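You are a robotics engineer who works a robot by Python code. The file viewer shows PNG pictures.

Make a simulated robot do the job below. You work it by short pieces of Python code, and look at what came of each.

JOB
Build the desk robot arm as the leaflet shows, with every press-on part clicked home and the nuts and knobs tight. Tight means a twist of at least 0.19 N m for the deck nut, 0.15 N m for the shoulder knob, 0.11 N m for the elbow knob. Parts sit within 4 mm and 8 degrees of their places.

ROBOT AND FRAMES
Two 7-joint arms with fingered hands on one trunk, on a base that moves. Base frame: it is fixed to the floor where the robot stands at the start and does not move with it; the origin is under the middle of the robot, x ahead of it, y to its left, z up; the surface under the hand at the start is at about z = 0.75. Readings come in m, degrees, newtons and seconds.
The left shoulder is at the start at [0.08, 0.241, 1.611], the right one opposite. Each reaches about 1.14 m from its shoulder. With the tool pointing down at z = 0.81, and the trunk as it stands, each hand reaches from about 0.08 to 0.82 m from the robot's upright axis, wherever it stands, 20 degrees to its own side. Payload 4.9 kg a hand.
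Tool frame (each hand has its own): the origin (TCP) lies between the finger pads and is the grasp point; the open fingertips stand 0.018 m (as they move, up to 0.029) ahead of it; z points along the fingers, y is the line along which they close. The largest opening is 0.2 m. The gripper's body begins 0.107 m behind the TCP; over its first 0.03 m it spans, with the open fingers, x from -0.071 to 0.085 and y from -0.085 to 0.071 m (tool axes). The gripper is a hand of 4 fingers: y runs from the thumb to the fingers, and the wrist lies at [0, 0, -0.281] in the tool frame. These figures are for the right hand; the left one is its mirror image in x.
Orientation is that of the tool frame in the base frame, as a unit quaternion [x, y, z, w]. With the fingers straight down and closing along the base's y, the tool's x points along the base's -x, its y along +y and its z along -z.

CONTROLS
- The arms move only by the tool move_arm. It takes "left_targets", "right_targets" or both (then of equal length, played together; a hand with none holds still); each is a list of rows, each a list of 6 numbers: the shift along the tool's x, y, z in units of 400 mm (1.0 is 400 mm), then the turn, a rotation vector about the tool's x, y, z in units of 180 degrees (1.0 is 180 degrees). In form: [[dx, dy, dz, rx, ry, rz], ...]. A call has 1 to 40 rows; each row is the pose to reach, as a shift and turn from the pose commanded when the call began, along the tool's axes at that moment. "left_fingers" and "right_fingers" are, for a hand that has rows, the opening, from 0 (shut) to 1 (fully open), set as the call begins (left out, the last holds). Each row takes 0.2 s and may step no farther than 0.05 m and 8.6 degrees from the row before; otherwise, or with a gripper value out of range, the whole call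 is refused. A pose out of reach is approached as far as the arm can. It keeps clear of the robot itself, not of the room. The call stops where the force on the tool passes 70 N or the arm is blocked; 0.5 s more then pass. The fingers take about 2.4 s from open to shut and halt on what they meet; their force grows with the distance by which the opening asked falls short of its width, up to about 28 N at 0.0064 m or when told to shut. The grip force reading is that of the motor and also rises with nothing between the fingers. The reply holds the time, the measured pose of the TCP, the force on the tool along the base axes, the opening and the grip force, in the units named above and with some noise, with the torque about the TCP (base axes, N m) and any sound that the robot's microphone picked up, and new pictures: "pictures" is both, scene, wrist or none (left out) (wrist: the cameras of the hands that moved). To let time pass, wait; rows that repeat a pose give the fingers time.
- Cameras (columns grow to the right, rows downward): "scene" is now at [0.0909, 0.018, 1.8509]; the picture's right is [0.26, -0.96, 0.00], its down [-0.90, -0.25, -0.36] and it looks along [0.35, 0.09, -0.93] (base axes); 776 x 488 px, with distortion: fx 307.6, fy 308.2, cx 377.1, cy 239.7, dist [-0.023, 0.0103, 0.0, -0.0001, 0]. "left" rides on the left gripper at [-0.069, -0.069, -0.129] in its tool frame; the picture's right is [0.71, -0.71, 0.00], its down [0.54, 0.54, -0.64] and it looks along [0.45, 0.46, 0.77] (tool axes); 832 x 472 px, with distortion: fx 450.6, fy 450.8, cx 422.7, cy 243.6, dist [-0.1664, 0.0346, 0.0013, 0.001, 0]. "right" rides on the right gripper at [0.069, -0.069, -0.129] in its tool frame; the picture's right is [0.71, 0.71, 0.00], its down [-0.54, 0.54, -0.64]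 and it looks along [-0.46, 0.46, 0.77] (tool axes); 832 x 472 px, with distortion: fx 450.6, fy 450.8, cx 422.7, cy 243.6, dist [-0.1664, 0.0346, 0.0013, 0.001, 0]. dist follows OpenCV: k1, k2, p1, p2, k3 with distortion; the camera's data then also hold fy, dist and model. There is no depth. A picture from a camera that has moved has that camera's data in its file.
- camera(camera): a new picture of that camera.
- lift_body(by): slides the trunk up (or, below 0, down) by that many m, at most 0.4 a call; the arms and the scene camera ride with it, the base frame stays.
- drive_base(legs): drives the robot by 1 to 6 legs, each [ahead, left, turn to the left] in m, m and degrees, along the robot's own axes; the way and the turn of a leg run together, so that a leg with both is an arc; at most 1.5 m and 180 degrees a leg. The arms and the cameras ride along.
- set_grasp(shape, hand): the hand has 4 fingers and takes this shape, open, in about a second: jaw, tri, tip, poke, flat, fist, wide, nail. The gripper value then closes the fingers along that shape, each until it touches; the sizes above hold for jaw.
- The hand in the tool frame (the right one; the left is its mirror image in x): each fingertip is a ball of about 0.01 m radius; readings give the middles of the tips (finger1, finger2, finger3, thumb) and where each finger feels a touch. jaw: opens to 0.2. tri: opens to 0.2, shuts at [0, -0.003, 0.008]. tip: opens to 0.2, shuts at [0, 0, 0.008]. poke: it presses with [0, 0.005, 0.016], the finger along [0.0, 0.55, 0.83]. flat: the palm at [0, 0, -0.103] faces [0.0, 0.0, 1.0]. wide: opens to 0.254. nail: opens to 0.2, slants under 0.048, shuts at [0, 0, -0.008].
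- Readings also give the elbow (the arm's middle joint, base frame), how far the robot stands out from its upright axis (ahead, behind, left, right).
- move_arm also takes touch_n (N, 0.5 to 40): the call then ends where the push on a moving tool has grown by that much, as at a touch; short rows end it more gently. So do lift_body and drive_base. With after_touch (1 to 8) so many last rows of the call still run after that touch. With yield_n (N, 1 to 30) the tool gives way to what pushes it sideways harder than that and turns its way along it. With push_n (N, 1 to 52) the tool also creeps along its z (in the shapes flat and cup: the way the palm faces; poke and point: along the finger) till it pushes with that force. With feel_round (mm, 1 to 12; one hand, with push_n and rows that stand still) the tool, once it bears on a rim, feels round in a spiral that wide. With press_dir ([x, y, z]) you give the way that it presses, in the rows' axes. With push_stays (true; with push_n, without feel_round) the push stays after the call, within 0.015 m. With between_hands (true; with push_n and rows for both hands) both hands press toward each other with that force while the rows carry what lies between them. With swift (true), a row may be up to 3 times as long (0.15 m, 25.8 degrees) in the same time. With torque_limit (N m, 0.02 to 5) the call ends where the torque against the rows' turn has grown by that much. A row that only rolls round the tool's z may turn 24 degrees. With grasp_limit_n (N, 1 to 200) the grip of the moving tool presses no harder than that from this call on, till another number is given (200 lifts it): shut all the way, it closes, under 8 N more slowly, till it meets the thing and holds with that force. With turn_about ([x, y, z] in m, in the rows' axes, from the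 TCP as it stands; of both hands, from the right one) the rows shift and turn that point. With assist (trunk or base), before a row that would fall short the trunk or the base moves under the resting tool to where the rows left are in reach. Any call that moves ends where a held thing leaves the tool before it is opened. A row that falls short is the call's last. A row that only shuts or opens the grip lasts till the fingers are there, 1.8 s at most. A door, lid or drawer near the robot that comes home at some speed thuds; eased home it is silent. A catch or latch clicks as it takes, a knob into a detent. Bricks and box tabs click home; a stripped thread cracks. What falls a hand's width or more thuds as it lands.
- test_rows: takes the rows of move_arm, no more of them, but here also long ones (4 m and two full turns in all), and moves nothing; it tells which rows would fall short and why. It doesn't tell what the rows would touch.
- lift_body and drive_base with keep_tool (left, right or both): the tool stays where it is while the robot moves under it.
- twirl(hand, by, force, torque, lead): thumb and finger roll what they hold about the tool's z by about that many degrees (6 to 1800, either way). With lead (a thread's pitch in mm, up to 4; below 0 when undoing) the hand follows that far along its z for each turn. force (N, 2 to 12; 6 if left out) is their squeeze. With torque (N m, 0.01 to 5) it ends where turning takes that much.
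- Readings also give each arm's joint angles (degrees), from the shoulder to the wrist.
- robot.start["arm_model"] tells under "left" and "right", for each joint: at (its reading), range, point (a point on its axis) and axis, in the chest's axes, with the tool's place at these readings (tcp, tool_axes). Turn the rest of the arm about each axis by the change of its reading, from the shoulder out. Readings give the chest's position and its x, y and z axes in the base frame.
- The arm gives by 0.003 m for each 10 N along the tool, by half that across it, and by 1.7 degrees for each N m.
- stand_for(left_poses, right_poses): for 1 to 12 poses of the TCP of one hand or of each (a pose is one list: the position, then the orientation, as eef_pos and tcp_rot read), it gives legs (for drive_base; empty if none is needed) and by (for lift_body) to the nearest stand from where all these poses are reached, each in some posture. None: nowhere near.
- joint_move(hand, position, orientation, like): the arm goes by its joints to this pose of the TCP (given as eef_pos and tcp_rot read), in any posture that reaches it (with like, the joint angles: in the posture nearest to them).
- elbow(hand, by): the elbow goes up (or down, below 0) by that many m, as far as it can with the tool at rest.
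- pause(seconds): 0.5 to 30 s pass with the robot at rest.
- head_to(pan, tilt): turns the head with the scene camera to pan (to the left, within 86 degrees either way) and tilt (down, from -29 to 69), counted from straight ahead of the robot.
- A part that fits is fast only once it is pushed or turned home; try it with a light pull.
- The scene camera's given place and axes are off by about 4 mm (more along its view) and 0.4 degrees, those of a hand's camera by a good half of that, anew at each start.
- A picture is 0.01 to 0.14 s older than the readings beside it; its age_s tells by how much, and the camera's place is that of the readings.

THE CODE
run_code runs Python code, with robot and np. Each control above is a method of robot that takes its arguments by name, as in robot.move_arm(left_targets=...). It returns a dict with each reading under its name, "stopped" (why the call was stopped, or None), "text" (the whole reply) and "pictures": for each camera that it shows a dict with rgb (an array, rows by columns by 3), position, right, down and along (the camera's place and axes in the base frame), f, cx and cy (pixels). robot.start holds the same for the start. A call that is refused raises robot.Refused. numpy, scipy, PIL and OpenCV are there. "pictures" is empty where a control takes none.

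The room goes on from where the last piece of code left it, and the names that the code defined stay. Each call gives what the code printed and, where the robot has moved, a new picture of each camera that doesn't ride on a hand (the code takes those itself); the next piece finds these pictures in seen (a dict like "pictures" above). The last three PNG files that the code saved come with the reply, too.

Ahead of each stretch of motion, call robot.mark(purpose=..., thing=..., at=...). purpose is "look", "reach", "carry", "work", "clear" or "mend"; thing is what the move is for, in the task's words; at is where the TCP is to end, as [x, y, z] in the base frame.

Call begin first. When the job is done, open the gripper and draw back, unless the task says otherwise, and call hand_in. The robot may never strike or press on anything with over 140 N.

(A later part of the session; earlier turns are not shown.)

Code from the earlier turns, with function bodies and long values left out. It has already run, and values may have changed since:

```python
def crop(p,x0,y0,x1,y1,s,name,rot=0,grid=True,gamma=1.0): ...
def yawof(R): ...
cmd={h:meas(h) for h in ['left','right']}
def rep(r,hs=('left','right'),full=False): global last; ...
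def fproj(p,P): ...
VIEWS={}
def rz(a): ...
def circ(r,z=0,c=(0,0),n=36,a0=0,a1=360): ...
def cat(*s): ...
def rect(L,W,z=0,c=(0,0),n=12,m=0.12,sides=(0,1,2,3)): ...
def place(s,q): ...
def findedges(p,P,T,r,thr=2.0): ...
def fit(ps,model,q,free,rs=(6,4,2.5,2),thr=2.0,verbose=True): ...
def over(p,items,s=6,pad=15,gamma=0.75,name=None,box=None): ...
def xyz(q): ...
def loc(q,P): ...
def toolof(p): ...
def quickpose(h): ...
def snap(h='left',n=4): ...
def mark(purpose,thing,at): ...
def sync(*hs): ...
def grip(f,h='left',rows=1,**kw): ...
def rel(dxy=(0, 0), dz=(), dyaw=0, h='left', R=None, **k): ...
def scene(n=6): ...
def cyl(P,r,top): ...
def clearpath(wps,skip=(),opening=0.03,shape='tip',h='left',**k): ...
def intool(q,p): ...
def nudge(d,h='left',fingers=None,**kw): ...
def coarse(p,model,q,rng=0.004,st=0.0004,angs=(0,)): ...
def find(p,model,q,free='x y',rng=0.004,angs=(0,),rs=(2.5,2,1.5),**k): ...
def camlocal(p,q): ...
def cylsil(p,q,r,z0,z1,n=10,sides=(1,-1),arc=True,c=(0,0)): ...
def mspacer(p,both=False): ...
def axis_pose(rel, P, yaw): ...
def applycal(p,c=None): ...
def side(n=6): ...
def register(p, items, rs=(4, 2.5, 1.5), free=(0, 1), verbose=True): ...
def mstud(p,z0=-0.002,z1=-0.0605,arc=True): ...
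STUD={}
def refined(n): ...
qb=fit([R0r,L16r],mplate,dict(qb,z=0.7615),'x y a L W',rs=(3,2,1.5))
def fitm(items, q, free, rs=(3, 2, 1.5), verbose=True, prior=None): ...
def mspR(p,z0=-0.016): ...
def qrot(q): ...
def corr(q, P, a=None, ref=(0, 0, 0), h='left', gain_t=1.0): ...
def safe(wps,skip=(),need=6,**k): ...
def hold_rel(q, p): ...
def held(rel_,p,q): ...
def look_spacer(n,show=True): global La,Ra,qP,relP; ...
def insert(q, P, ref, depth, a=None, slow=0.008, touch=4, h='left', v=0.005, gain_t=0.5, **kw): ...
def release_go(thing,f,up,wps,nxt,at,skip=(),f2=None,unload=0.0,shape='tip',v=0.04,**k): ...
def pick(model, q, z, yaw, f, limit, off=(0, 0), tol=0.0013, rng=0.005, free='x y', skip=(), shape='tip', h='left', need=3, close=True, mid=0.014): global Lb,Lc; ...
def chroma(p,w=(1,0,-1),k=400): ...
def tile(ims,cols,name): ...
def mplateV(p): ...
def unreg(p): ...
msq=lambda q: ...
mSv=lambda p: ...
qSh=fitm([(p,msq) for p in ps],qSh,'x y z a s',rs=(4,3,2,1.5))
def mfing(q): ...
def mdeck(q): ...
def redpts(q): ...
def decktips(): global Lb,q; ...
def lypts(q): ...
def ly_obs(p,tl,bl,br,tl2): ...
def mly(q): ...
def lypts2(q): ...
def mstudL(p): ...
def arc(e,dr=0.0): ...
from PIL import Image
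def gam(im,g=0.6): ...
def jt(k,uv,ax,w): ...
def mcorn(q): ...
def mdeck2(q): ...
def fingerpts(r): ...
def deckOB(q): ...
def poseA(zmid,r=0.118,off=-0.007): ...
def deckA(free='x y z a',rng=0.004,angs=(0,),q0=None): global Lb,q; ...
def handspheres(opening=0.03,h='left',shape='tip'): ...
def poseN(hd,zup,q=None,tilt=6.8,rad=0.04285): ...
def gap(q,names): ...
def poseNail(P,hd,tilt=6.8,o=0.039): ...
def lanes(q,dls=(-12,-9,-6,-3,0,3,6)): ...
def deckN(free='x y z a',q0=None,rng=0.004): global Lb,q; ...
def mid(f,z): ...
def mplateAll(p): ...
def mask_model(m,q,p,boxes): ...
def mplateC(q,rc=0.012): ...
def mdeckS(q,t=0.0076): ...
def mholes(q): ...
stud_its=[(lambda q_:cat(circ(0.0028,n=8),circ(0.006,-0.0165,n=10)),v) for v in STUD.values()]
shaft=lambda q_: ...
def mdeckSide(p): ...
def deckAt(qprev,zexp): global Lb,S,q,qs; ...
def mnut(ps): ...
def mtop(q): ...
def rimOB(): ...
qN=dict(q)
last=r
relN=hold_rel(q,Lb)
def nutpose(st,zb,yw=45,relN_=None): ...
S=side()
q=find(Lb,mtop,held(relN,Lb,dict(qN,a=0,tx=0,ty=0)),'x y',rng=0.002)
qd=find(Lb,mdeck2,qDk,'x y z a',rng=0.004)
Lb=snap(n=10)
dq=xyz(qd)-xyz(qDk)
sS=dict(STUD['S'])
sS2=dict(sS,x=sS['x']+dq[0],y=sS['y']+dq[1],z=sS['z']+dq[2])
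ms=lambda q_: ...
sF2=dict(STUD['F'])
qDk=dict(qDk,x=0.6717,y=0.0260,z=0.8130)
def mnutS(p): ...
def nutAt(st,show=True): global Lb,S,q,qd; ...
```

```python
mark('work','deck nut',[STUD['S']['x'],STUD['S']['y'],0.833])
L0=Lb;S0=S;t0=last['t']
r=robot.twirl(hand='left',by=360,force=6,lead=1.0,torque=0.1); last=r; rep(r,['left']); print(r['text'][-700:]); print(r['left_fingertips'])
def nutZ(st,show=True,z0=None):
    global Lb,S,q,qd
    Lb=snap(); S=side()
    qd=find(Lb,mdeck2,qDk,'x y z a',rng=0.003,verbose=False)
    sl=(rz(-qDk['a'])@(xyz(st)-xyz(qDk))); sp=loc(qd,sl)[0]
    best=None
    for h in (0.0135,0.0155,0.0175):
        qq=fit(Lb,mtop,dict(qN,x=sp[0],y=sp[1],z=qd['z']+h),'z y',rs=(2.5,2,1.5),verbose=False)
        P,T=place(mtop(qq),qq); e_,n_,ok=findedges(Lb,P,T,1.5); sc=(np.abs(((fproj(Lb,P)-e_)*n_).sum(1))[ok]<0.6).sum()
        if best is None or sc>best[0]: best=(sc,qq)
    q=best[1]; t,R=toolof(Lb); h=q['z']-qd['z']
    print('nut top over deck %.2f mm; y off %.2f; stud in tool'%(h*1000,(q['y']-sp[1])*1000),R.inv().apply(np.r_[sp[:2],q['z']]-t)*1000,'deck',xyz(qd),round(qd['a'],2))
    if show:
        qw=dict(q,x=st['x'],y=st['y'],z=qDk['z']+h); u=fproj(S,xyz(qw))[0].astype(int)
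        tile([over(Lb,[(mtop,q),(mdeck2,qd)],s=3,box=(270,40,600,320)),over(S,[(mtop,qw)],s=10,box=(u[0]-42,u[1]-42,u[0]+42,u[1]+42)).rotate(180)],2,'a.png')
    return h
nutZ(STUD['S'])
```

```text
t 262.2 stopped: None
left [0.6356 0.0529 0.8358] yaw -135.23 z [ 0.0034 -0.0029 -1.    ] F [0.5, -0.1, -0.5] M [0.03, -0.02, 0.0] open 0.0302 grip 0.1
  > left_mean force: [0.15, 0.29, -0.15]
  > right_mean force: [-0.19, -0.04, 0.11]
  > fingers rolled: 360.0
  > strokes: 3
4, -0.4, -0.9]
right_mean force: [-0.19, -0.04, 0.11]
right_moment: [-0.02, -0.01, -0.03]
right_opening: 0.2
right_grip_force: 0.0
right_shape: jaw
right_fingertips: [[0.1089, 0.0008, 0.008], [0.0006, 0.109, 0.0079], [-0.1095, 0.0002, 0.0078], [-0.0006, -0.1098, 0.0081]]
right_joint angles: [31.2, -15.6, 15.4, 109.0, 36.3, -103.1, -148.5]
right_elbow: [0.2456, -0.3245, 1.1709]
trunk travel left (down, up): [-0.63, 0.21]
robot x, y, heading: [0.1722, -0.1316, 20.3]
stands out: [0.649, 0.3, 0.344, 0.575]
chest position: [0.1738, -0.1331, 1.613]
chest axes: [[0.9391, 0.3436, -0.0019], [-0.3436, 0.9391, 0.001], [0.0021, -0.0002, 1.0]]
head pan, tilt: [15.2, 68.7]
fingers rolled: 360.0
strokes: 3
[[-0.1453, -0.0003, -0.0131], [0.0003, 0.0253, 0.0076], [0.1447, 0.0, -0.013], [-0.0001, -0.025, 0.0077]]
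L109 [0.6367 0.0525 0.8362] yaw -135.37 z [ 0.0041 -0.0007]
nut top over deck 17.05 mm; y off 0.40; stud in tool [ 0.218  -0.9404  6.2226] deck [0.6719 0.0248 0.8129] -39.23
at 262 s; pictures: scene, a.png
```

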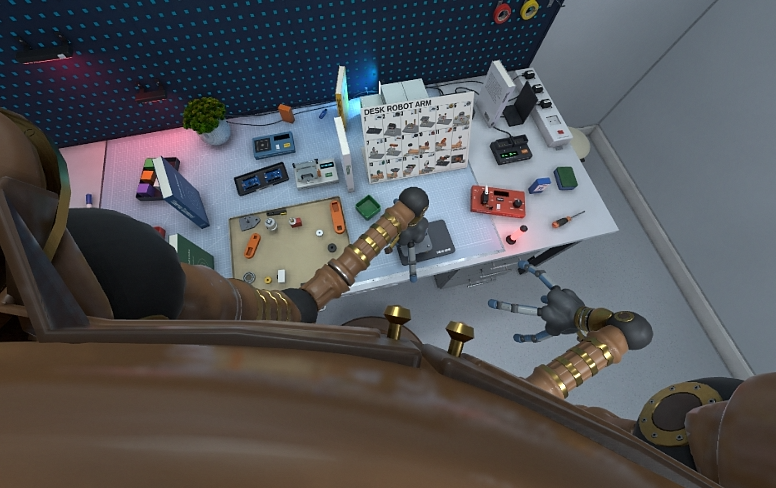

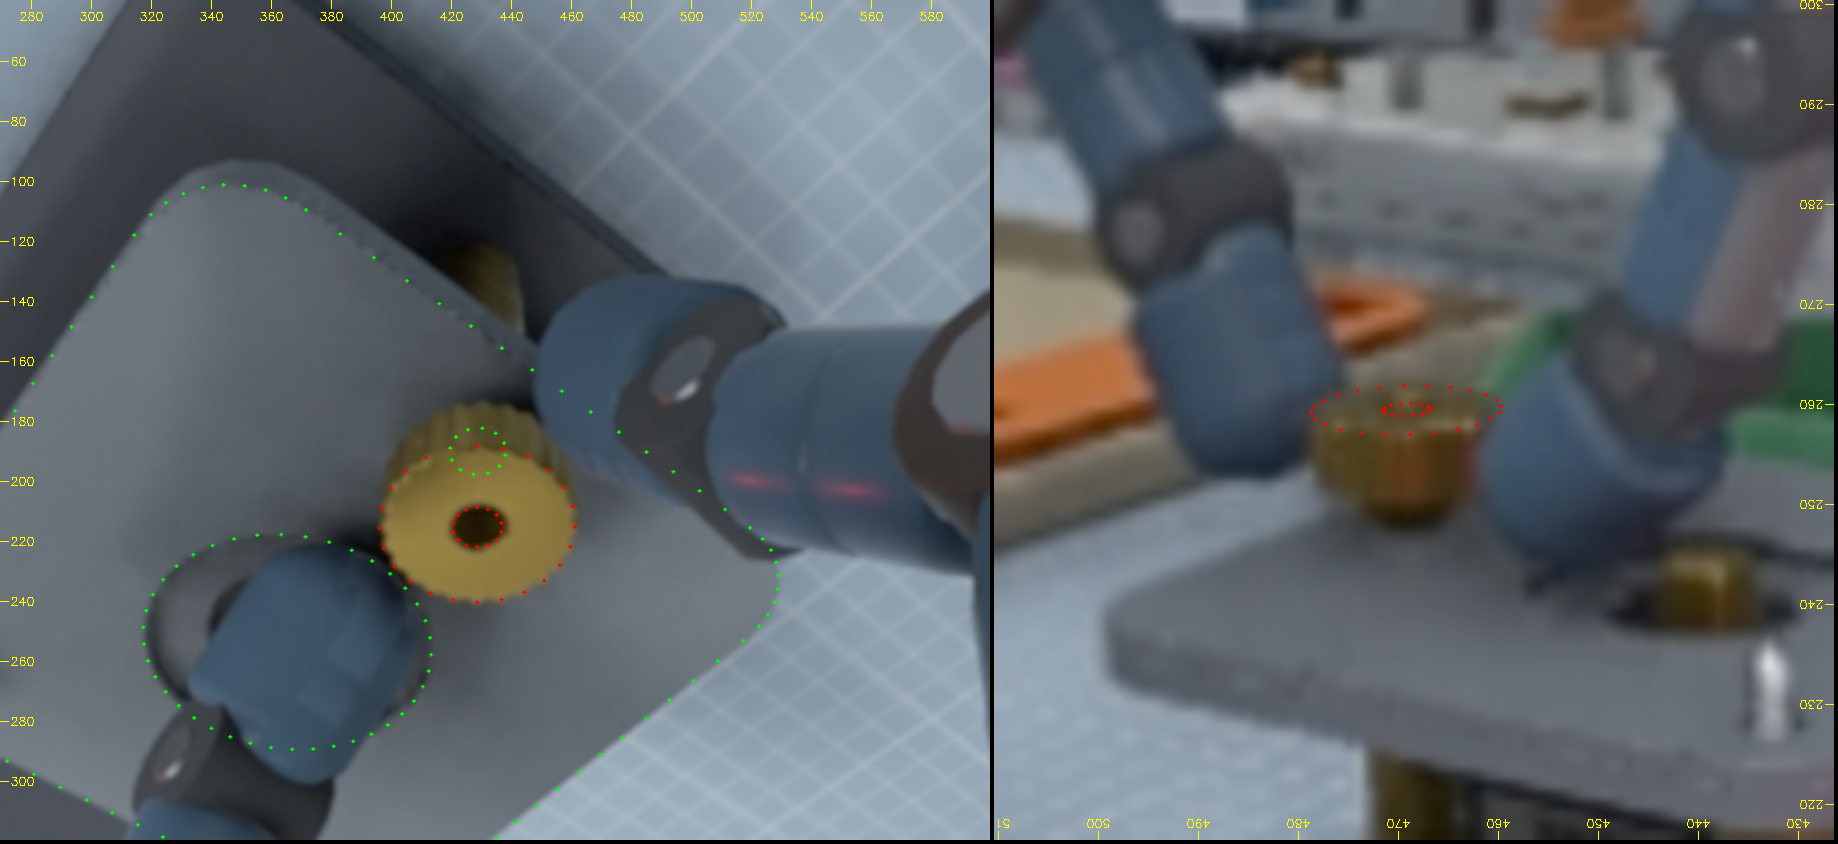

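```python
def rollrows(deg,step=23.5):
    N=1
    prof=lambda N: np.minimum(1,np.minimum((np.arange(N)+1)/2.0,(N-np.arange(N))/2.0))
    while prof(N).sum()*step<abs(deg): N+=1
    c=np.cumsum(prof(N)); return [[0,0,0,0,0,float(x)] for x in c/c[-1]*deg/180]
def roll(deg,step=23.5,h='left',**kw):
    global last
    r=robot.move_arm(**{h+'_targets':rollrows(deg,step)},**kw); last=r; cmd[h]=quickpose(h); return r
def curyaw(lo=-275):
    y=yawof(quickpose('left')[1]); room=last["left joints allow a turn about the tool's z of"]
    yy=room[0]-265
    return y+360*round((yy-y)/360)
def brief(r): print('t %.1f yaw %.1f F %s M %s open %.4f grip %.1f'%(r['t'],yawof(quickpose('left')[1]),r['left_force'],r['left_moment'],r['left_opening'],r['left_grip_force']),r['stopped'] or '',[ (k,v) for k,v in r.items() if 'sound' in k or 'heard' in k])
print(last.keys())
r=roll(-(66+135.3)); brief(r)
r=nudge([0,0,0.0],fingers=0,grasp_limit_n=12); last=r
r=roll(322,torque_limit=0.12); brief(r); print(r['left_fingertips'],r.get('left_touch'))
nutZ(STUD['S'])
```

```text
dict_keys(['stopped', 'text', 't', 'left_eef_pos', 'left_tcp_rot', 'left_force', 'left_mean force', 'left_moment', 'left_opening', 'left_grip_force', 'left_shape', 'left_fingertips', 'left_joint angles', 'left_elbow', 'right_eef_pos', 'right_tcp_rot', 'right_force', 'right_mean force', 'right_moment', 'right_opening', 'right_grip_force', 'right_shape', 'right_fingertips', 'right_joint angles', 'right_elbow', 'trunk travel left (down, up)', 'robot x, y, heading', 'stands out', 'chest position', 'chest axes', 'head pan, tilt', 'fingers rolled', 'strokes', 'pictures'])
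t 264.9 yaw 66.2 F [0.4, 0.6, 0.0] M [0.02, 0.0, 0.0] open 0.0302 grip 0.0  []
t 266.2 stopped: None
left [0.636  0.0534 0.8338] yaw 66.08 z [-0.0034 -0.0022 -1.    ] F [0.9, -0.4, 0.6] M [0.0, -0.02, 0.05] open 0.0206 grip 12.0
  > left_mean force: [0.23, -0.24, 0.68]
  > left_touch: [-, [0.0002, 0.0132, 0.008], -, [0.0009, -0.0113, 0.0087]]
  > right_mean force: [-0.18, 0.05, -0.07]
  > left joints allow a turn about the tool's z of: [330.0, 0.0]
t 270.1 yaw 103.9 F [-1.1, -0.4, 0.0] M [-0.02, -0.02, 0.01] open 0.0206 grip 11.6  []
[[-0.1149, -0.0004, 0.0065], [0.001, 0.0191, 0.0076], [0.1158, 0.0011, 0.0058], [-0.0005, -0.0186, 0.0075]] [None, [-0.0004, 0.0121, 0.008], None, [0.0008, -0.0114, 0.0077]]
L110 [0.6367 0.0542 0.8335] yaw 103.90 z [ 0.0019 -0.0017]
nut top over deck 15.22 mm; y off -0.64; stud in tool [0.8127 0.0696 6.979 ] deck [0.6722 0.0245 0.8113] -39.86
at 270 s; pictures: scene, a.png
```

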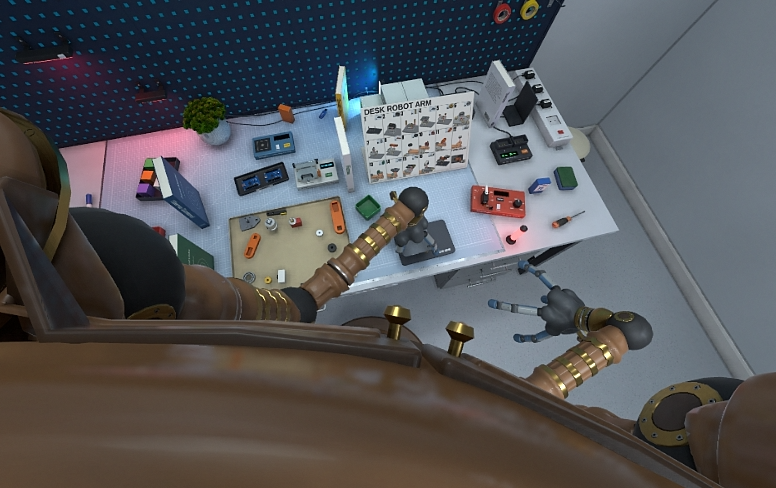

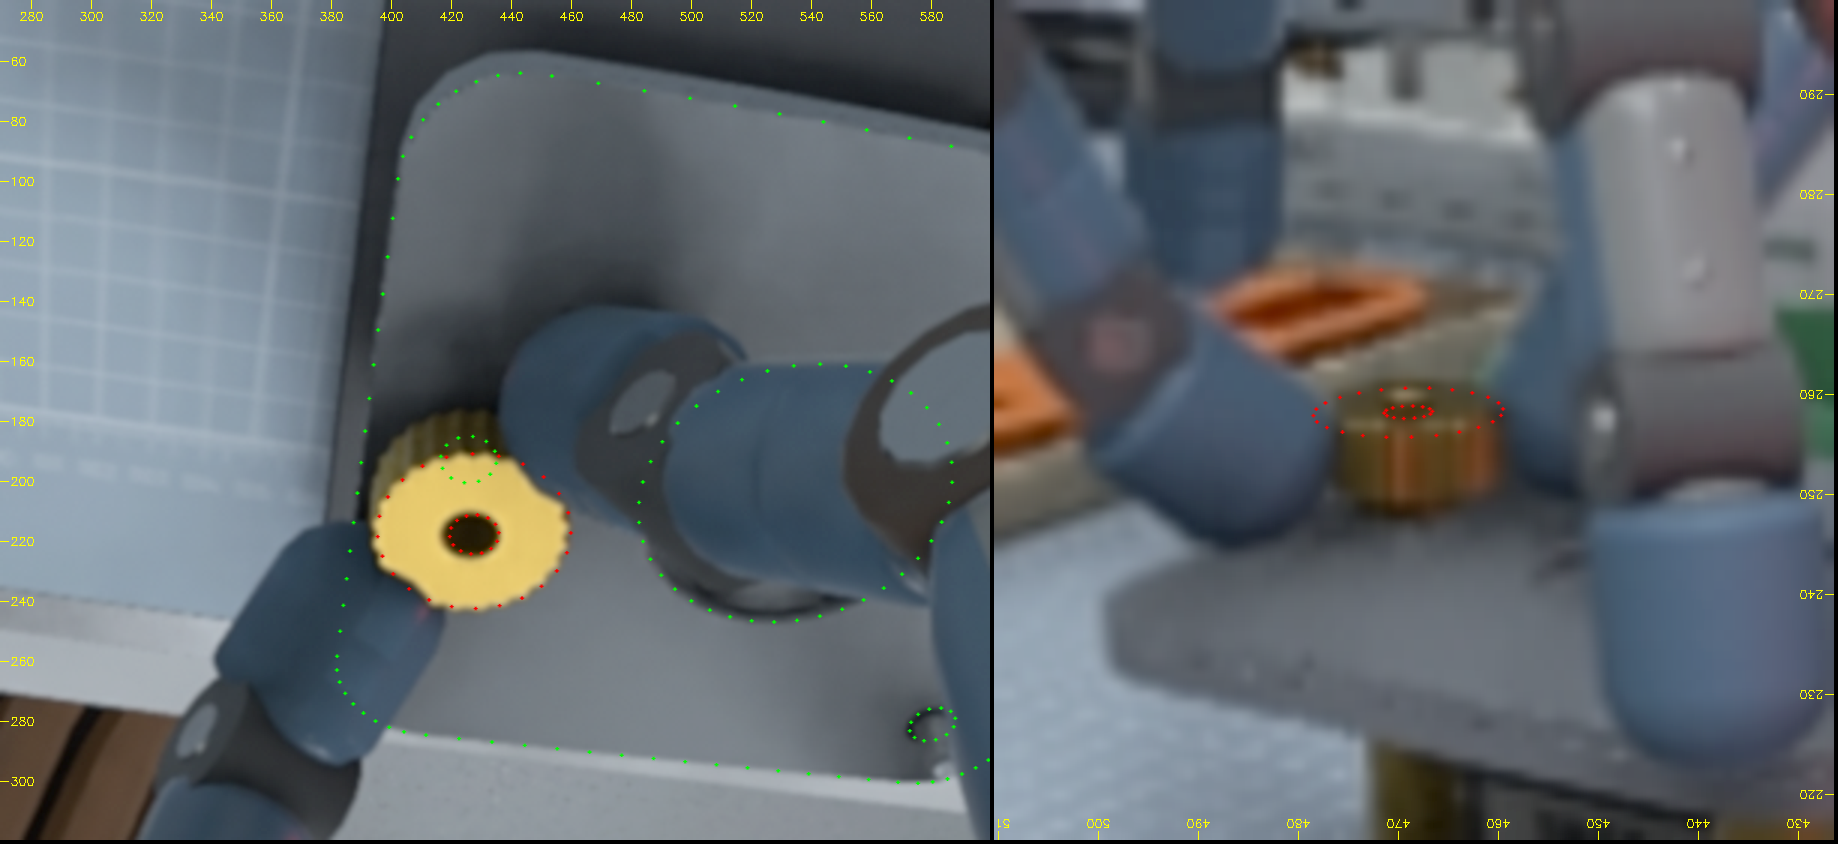

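```python
YHI=64;YLO=-256
def uyaw():
    y=yawof(quickpose('left')[1]); j=last['left_joint angles'][6]
    return y+360*round(((j-J7OFF)*J7S-y)/360)
print(last['left_joint angles'],VIEWS['L109']['r']['left_joint angles'],VIEWS['L108']['r']['left_joint angles'])
def stroke(back,fwd=320,f=0.15,g=12,dz=0.0009,tl=0.12):
    global last
    r=robot.move_arm(left_targets=[[0]*6]+rollrows(-back),left_fingers=f); last=r
    r=robot.move_arm(left_targets=[[0,0,dz/0.4,0,0,0]],left_fingers=0.0,grasp_limit_n=g); last=r
    print('grip',r['left_grip_force'],r.get('left_touch'))
    r=roll(fwd,torque_limit=tl); brief(r); return r
r=stroke(320,dz=0.0006); h=nutZ(STUD['S'])
if not r['stopped']: r=stroke(320); h=nutZ(STUD['S'])
print(r.get('left_touch'))
```

```text
[-18.7, 2.8, -9.9, 85.8, 0.6, -88.3, -157.6] [-26.0, 2.6, -2.3, 86.2, 0.1, -88.4, -37.1] [-37.1, 2.9, 9.4, 86.1, -0.5, -88.9, 142.2]
grip 11.4 [None, [-0.0001, 0.0131, 0.0074], None, [-0.0004, -0.0119, 0.0067]]
t 279.6 yaw 103.7 F [-0.7, 0.8, 0.6] M [-0.03, 0.02, 0.01] open 0.0234 grip 12.0  []
L111 [0.6368 0.0536 0.8348] yaw 103.74 z [-0.0019  0.001 ]
nut top over deck 14.86 mm; y off -0.29; stud in tool [0.8753 0.6242 7.1903] deck [0.6719 0.0239 0.8128] -39.55
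grip 12.2 [None, [-0.0005, 0.012, 0.0078], None, [0.0005, -0.0122, 0.0083]]
t 289.3 yaw 103.8 F [4.1, -5.4, 0.4] M [-0.01, -0.04, 0.03] open 0.0182 grip 12.2  []
L112 [0.639  0.0497 0.8326] yaw 103.78 z [ 0.0023 -0.0093]
nut top over deck 15.67 mm; y off 1.58; stud in tool [-1.7083  0.5138  5.0132] deck [0.6734 0.0223 0.8119] -39.94
[None, [0.0039, 0.0093, 0.0056], None, [-0.0026, -0.011, 0.0077]]
at 289 s; pictures: scene, a.png
```

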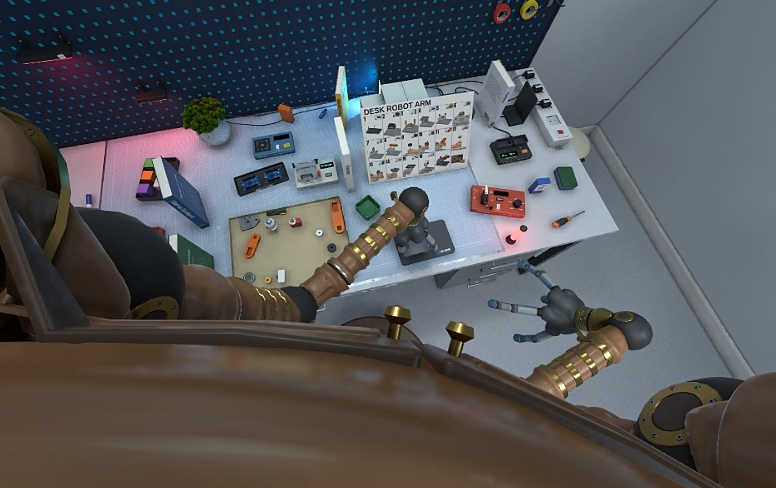

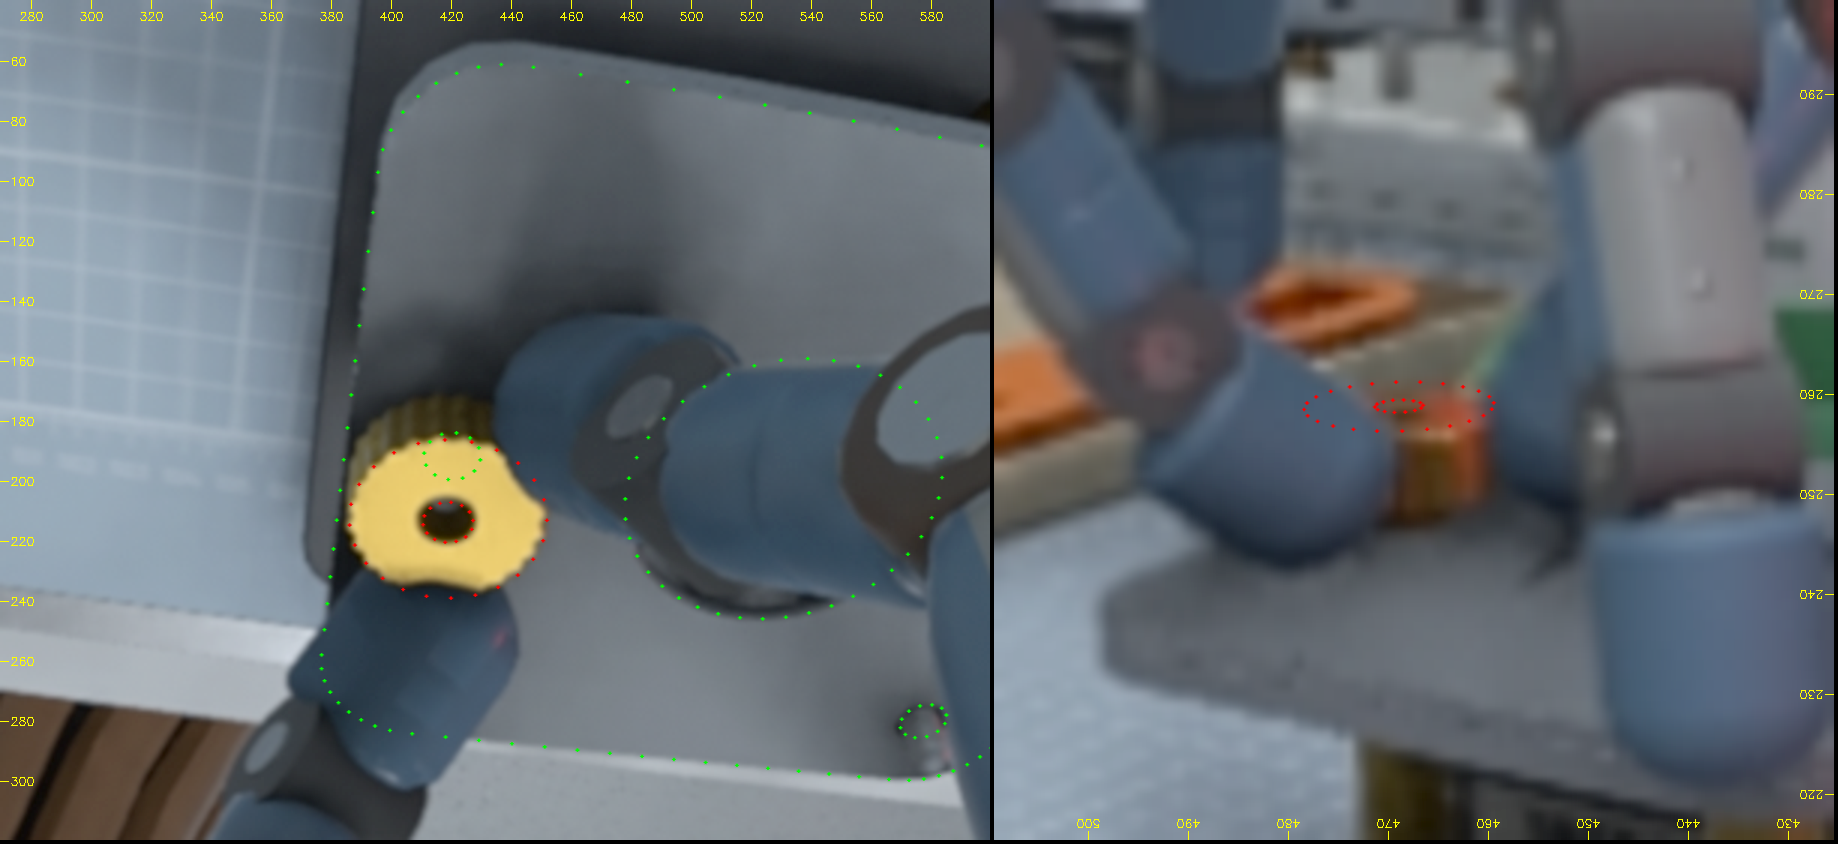

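```python
print(last['left_fingertips'],last['left_force'],last['left_moment'])
for k in ['L110','L111']: print(VIEWS[k]['r']['left_fingertips'])
def mdeckvis(p):
    def m(q):
        C=camlocal(p,q); o=[]
        for i,vis in enumerate([C[1]<-q['W']/2,C[0]>q['ox']+q['L']/2,C[1]>q['W']/2,C[0]<q['ox']-q['L']/2]):
            P,T=rect(q['L'],q['W'],c=(q['ox'],0),n=24,m=0.14,sides=(i,)); o.append((P-[0,0,0.0074*vis],T))
        return cat(*o,circ(q['rs'],n=40))
    return m
def nutH(p,st,verbose=False):
    qd=find(p,mdeckvis(p),qDk,'x y z a',rng=0.003,verbose=verbose)
    sl=(rz(-qDk['a'])@(xyz(st)-xyz(qDk))); sp=loc(qd,sl)[0]
    qq=find(p,mtop,dict(qN,x=sp[0],y=sp[1],z=qd['z']+0.015),'x y',rng=0.003,verbose=False)
    d=xyz(qq)-p['position']; dh=d[:2]/np.linalg.norm(d[:2]); s=((sp[:2]-p['position'][:2])@dh)/np.linalg.norm(d[:2]); P=p['position']+d*s
    return (P[2]-qd['z'])*1000,np.cross(dh,P[:2]-sp[:2])*1000,qd
for k in ['L108','L109','L110','L111','L112']: print(k,nutH(VIEWS[k],STUD['S'])[:2])
S=side(n=12)
tile([crop(S0,445,235,495,275,16,None,rot=180,gamma=0.7),crop(S,445,235,495,275,16,None,rot=180,gamma=0.7)],2,'a.png'); print(S0['shift'],S['shift'])
```

```text
[[-0.1165, 0.0001, 0.0053], [0.0099, 0.0155, 0.0057], [0.1165, -0.0004, 0.0058], [0.0003, -0.0189, 0.0069]] [4.1, -5.4, 0.4] [-0.01, -0.04, 0.03]
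[[-0.1149, -0.0004, 0.0065], [0.001, 0.0191, 0.0076], [0.1158, 0.0011, 0.0058], [-0.0005, -0.0186, 0.0075]]
[[-0.1165, 0.0002, 0.0061], [-0.0002, 0.0204, 0.007], [0.124, -0.0002, 0.0042], [-0.0004, -0.0194, 0.0069]]
L108 (np.float64(17.878218632937593), np.float64(0.04178681674905989))
L109 (np.float64(16.959630451808817), np.float64(-0.037178493823087314))
L110 (np.float64(16.18188236864393), np.float64(-0.4793485716971046))
L111 (np.float64(15.717488739948493), np.float64(-0.7212424635517656))
L112 (np.float64(14.037865707674403), np.float64(-0.9451169036306271))
[-0.0254  0.1218] [0.0825 0.3669]
at 289 s; pictures: a.png
```

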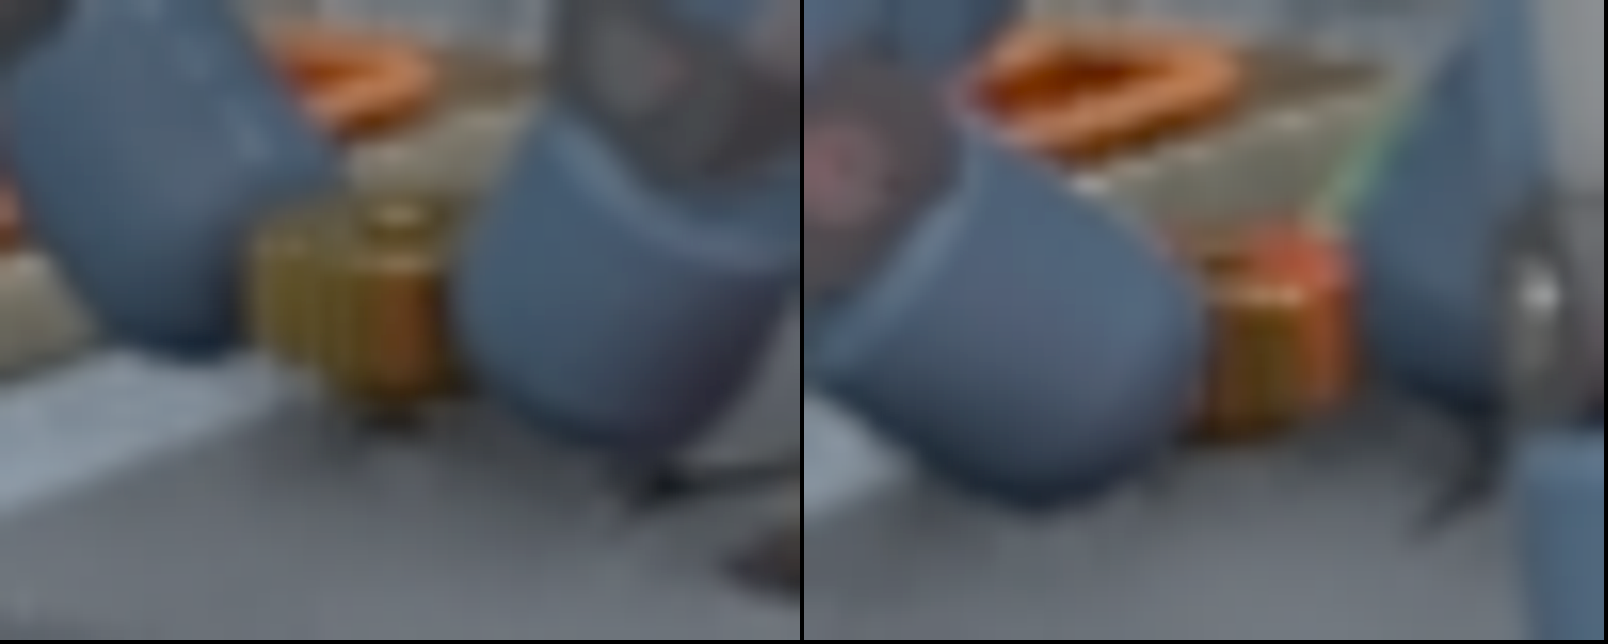

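```python
mark('work','deck nut',[STUD['S']['x'],STUD['S']['y'],0.833])
r=robot.move_arm(left_targets=[[0]*6,[0,0,-0.008/0.4,0,0,0],[0,0,-0.022/0.4,0,0,0],[0,0,-0.03/0.4,0,0,0]],left_fingers=0.17,grasp_limit_n=200); last=r
r=robot.set_grasp(shape='jaw',hand='left'); last=r
r=roll(-300,left_fingers=0.17); brief(r); print(r['left_fingertips'])
Lb=snap(); h,lat,qd=nutH(Lb,STUD['S']); print(h,lat)
def studIn(p,qd,st):
    sl=(rz(-qDk['a'])@(xyz(st)-xyz(qDk))); sp=loc(qd,sl)[0]; t,R=toolof(p); return sp,R.inv().apply(np.r_[sp[:2],qd['z']]-t)
sp,d=studIn(Lb,qd,STUD['S']); print(d*1000)
over(Lb,[(mdeckvis(Lb),qd),(mtop,dict(qN,x=sp[0],y=sp[1],z=qd['z']+h/1000))],s=2,box=(0,0,832,472),name='a.png')
```

```text
t 297.3 yaw 44.2 F [0.1, 0.3, 0.7] M [0.0, 0.0, -0.01] open 0.0326 grip 0.1  []
[[-0.0258, 0.0007, 0.0065], [-0.0002, 0.0254, 0.0085], [0.0244, -0.0006, 0.0082], [-0.0001, -0.0256, 0.0082]]
L113 [0.6376 0.0533 0.8644] yaw 44.24 z [-0.0027 -0.0012]
15.238694670822174 -0.7827282469174596
[ 0.6242 -0.6378 51.9589]
at 297 s; pictures: scene, a.png
```

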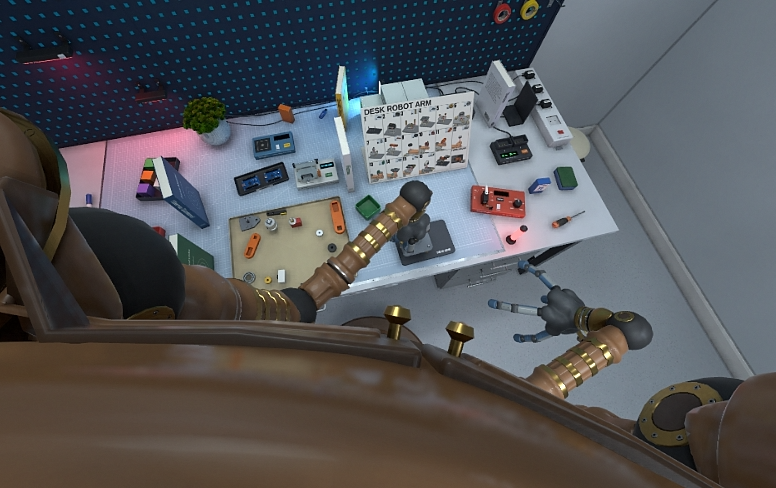

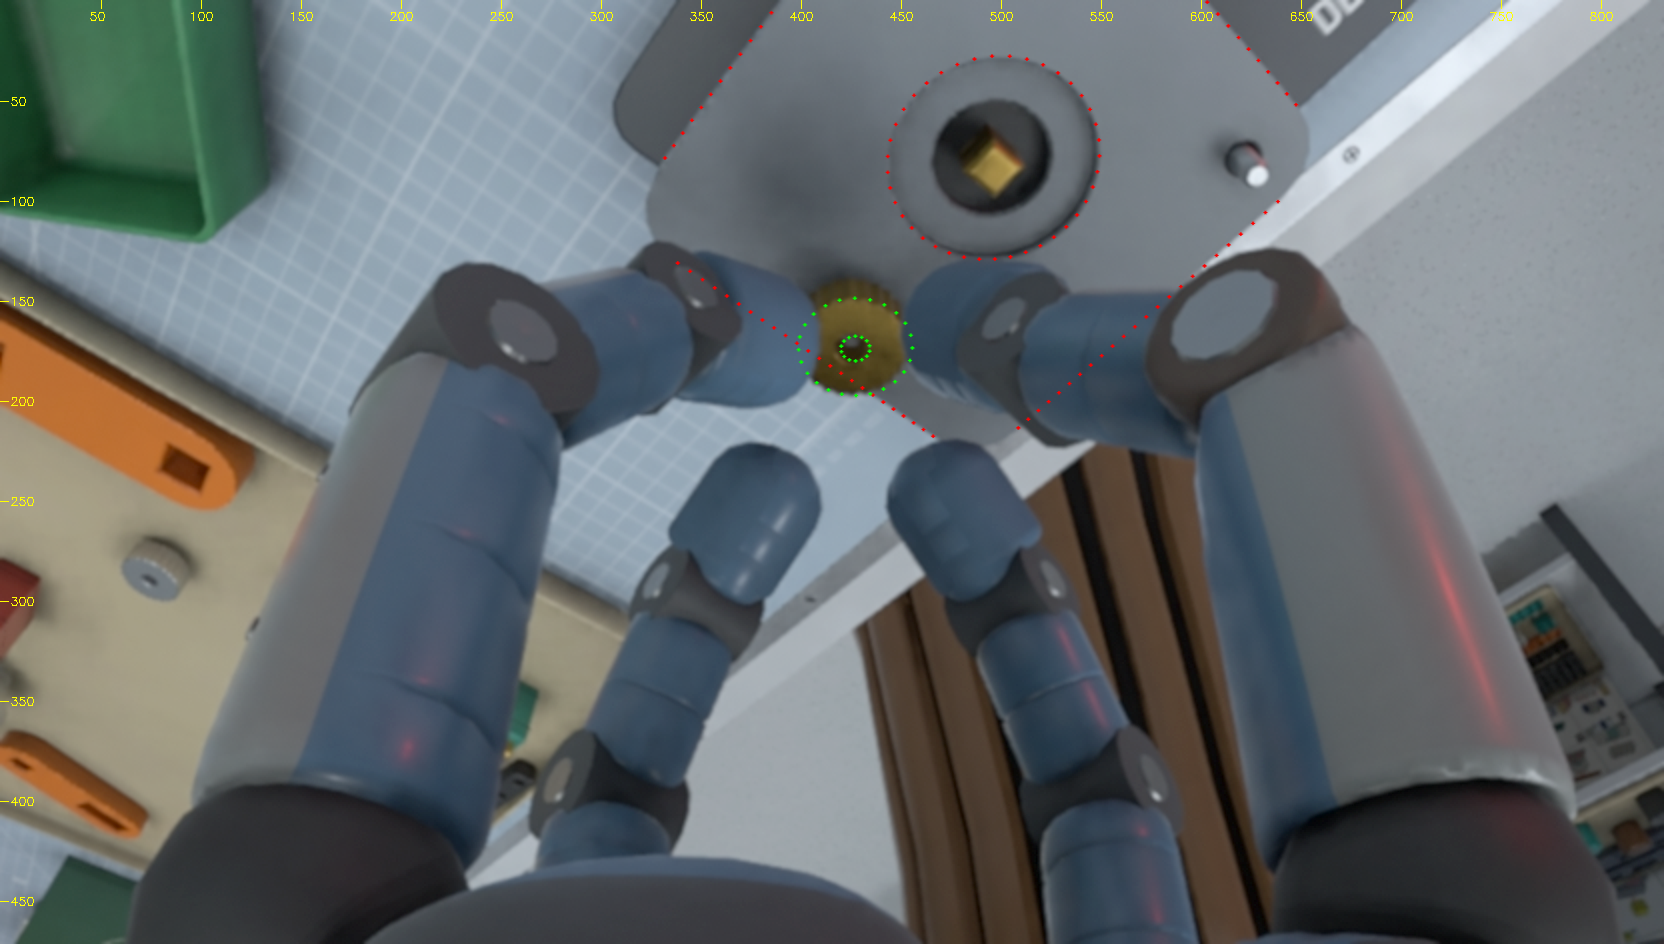

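```python
r=robot.move_arm(left_targets=[[0,0,z/0.4,0,0,0] for z in (0.008,0.018,0.026,0.030)]); last=r; brief(r)
Lb=snap(); h,lat,qd=nutH(Lb,STUD['S']); sp,d=studIn(Lb,qd,STUD['S']); print(h,d*1000)
r=grip(0,grasp_limit_n=200); last=r; print(r['left_fingertips'])
def tturn(deg,tl,step=6):
    global last
    n=int(np.ceil(deg/step)); r=robot.move_arm(left_targets=[[0,0,0,0,0,deg*(i+1)/n/180] for i in range(n)],torque_limit=tl); last=r; brief(r)
    print('  tips',np.round(np.array(r['left_fingertips'])*1000,1).tolist()); return r
r=tturn(30,0.25)
Lb=snap(); Image.fromarray(gam(Lb['rgb'])).resize((1664,944),Image.BICUBIC).save('a.png')
```

```text
t 298.5 yaw 43.9 F [-0.4, -0.4, 0.9] M [0.02, -0.01, 0.01] open 0.0332 grip 0.3  []
L114 [0.6362 0.0536 0.8351] yaw 43.89 z [-0.0039 -0.0019]
14.487993894423902 [ 0.6283 -0.4365 21.9354]
t 300.2 stopped: None
left [0.637  0.0531 0.8332] yaw 43.90 z [-0.0037 -0.0015 -1.    ] F [-1.1, -1.2, -0.5] M [0.01, 0.02, -0.01] open 0.0205 grip 27.7
  > left_mean force: [-0.09, 0.03, 0.2]
  > left_touch: [[-0.0122, 0.0013, 0.007], [0.0019, 0.0135, 0.0068], [0.0132, -0.0007, 0.0085], [-0.0008, -0.0114, 0.007]]
  > right_mean force: [0.07, 0.14, 0.04]
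  > left joints allow a turn about the tool's z of: [310.0, -30.0]
[[-0.0178, 0.0011, 0.0072], [0.0011, 0.02, 0.0076], [0.0186, -0.0012, 0.0077], [0.0001, -0.018, 0.0069]]
t 301.6 yaw 13.9 F [-2.1, -2.1, -0.2] M [0.0, 0.07, 0.03] open 0.0205 grip 27.8  []
  tips [[-17.8, 1.1, 7.2], [2.1, 19.4, 6.9], [18.6, -1.2, 7.7], [0.1, -18.0, 6.9]]
L115 [0.6363 0.0532 0.8334] yaw 13.93 z [ 0.003  -0.0042]
at 302 s; pictures: scene, a.png
```

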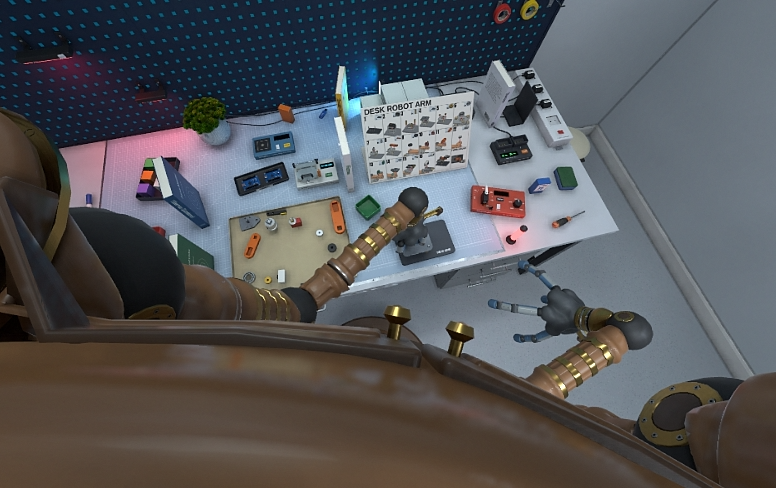

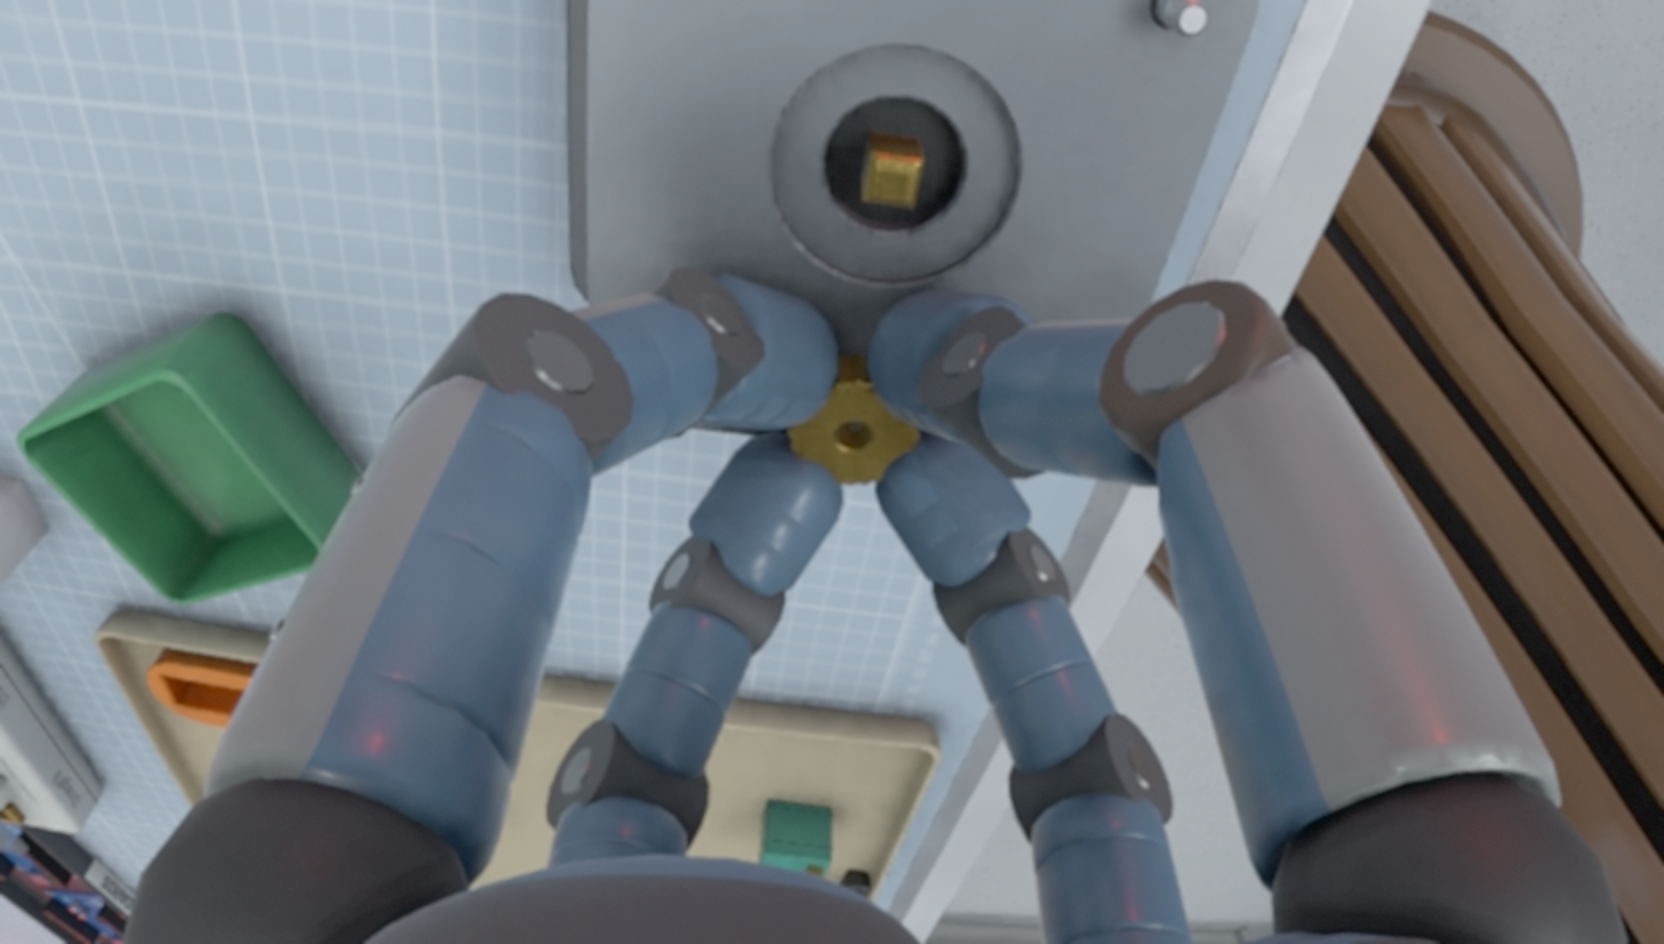

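```python
r=tturn(260,0.22,step=7)
Lb=snap(); print(nutH(Lb,STUD['S'])[:2]); Image.fromarray(gam(Lb['rgb'])).resize((1664,944),Image.BICUBIC).save('a.png')
```

```text
t 309.2 yaw 177.7 F [-0.6, 0.8, -0.1] M [0.01, -0.02, 0.21] open 0.0209 grip 28.1 stopped in row 30 (left hand): the torque grew by the amount asked; the commanded pose is now the measured one []
  tips [[-18.9, 0.6, 8.6], [0.2, 18.4, 7.3], [18.0, -0.3, 6.7], [0.1, -18.0, 6.9]]
L116 [0.6359 0.0526 0.8334] yaw 177.68 z [-0.0023 -0.0001]
(np.float64(13.353560946868015), np.float64(0.6202804279268371))
at 309 s; pictures: scene, a.png
```

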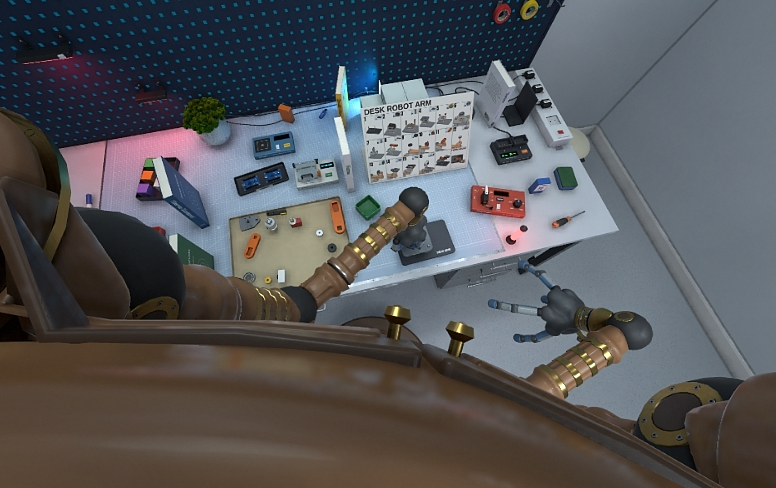

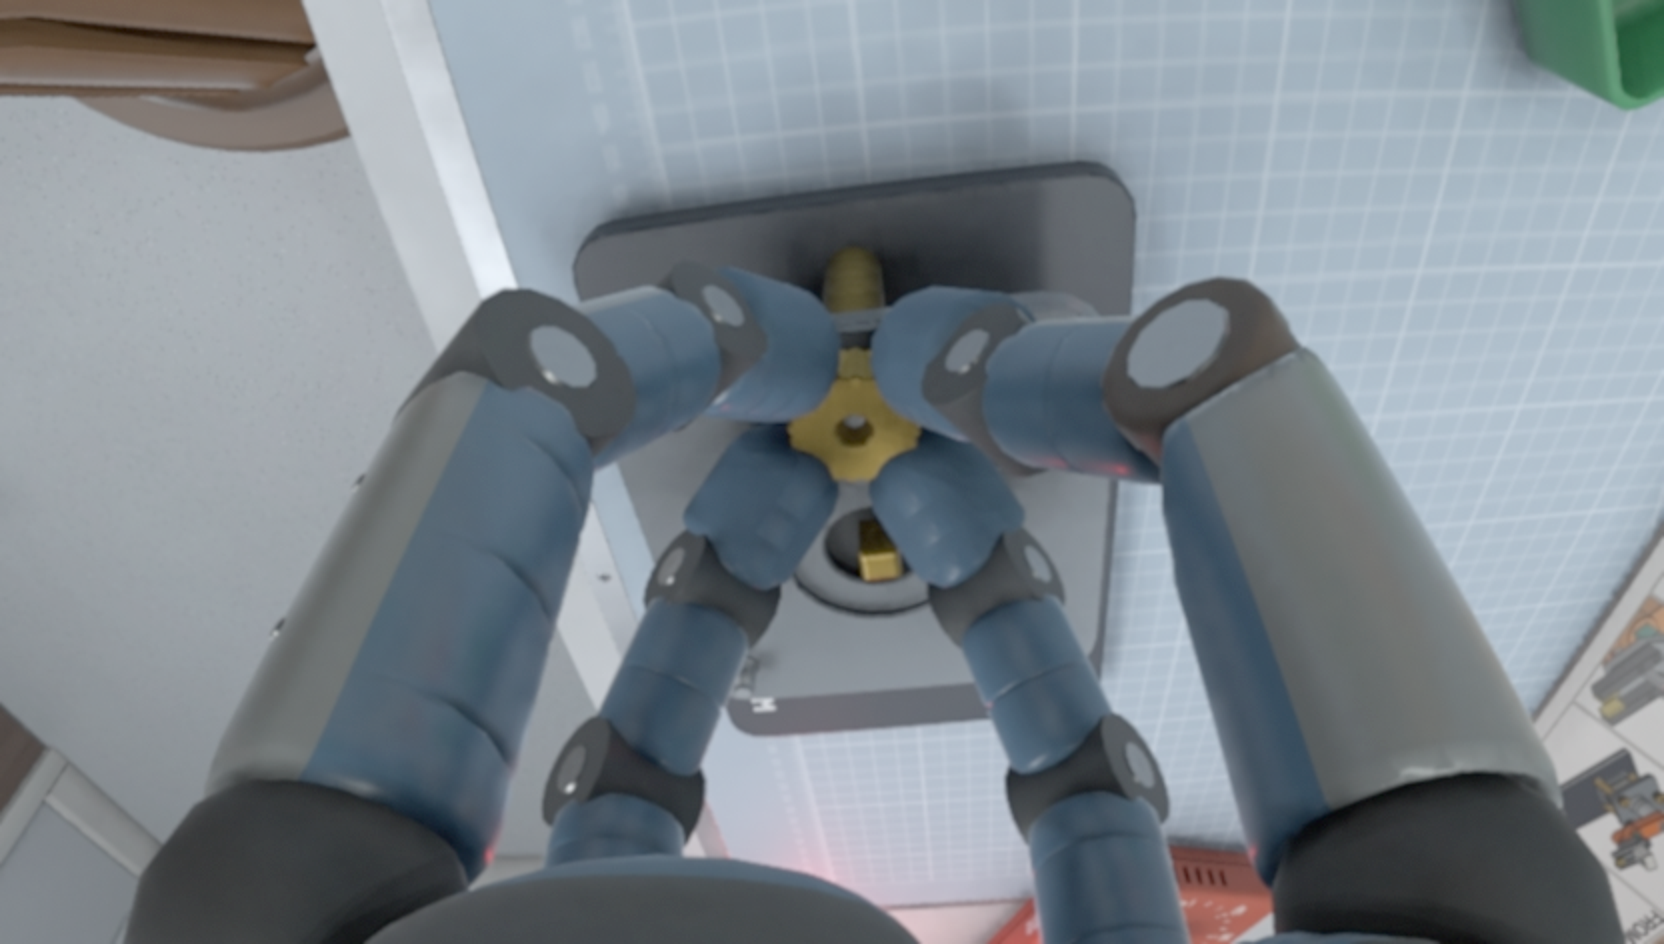

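```python
print(last.get('left_touch'))
S1=side()
r=tturn(15,0.08,step=1.5); print(r.get('left_touch'))
S=side()
def plateS(S):
    def m(q):
        o=[rect(q['L'],q['W'],n=30,m=0.08,sides=(0,1))]; P,T=o[0]; return (P-[0,0,0.0095],T)
    return fit(S,m,qb,'x y a',rs=(3,2,1.5),verbose=False)
for s_ in (S0,S1,S): qq=plateS(s_); print(xyz(qq),qq['a'])
over(S,[(mplateC,qb)],s=6,box=(300,130,530,280)).rotate(180).save('a.png')
```

```text
[[-0.0121, 0.0001, 0.0083], [0.0001, 0.0123, 0.0075], [0.012, 0.0003, 0.0069], [0.0002, -0.0116, 0.0078]]
t 310.6 yaw 174.7 F [1.3, 1.1, 0.3] M [-0.02, -0.03, 0.22] open 0.0210 grip 27.9 stopped in row 3 (left hand): the torque grew by the amount asked; the commanded pose is now the measured one []
  tips [[-19.3, 0.1, 7.3], [-0.8, 16.9, 6.6], [18.0, -0.3, 6.7], [0.1, -18.0, 6.9]]
[[-0.0123, -0.0003, 0.0064], [-0.0005, 0.0121, 0.0066], [0.0116, 0.0003, 0.0077], [-0.0007, -0.0119, 0.0069]]
[ 0.7019 -0.0009  0.7615] -39.84506971386261
[ 0.7022 -0.0005  0.7615] -39.835496235630096
[ 0.7022 -0.0005  0.7615] -39.85689580298104
at 311 s; pictures: scene, a.png
```

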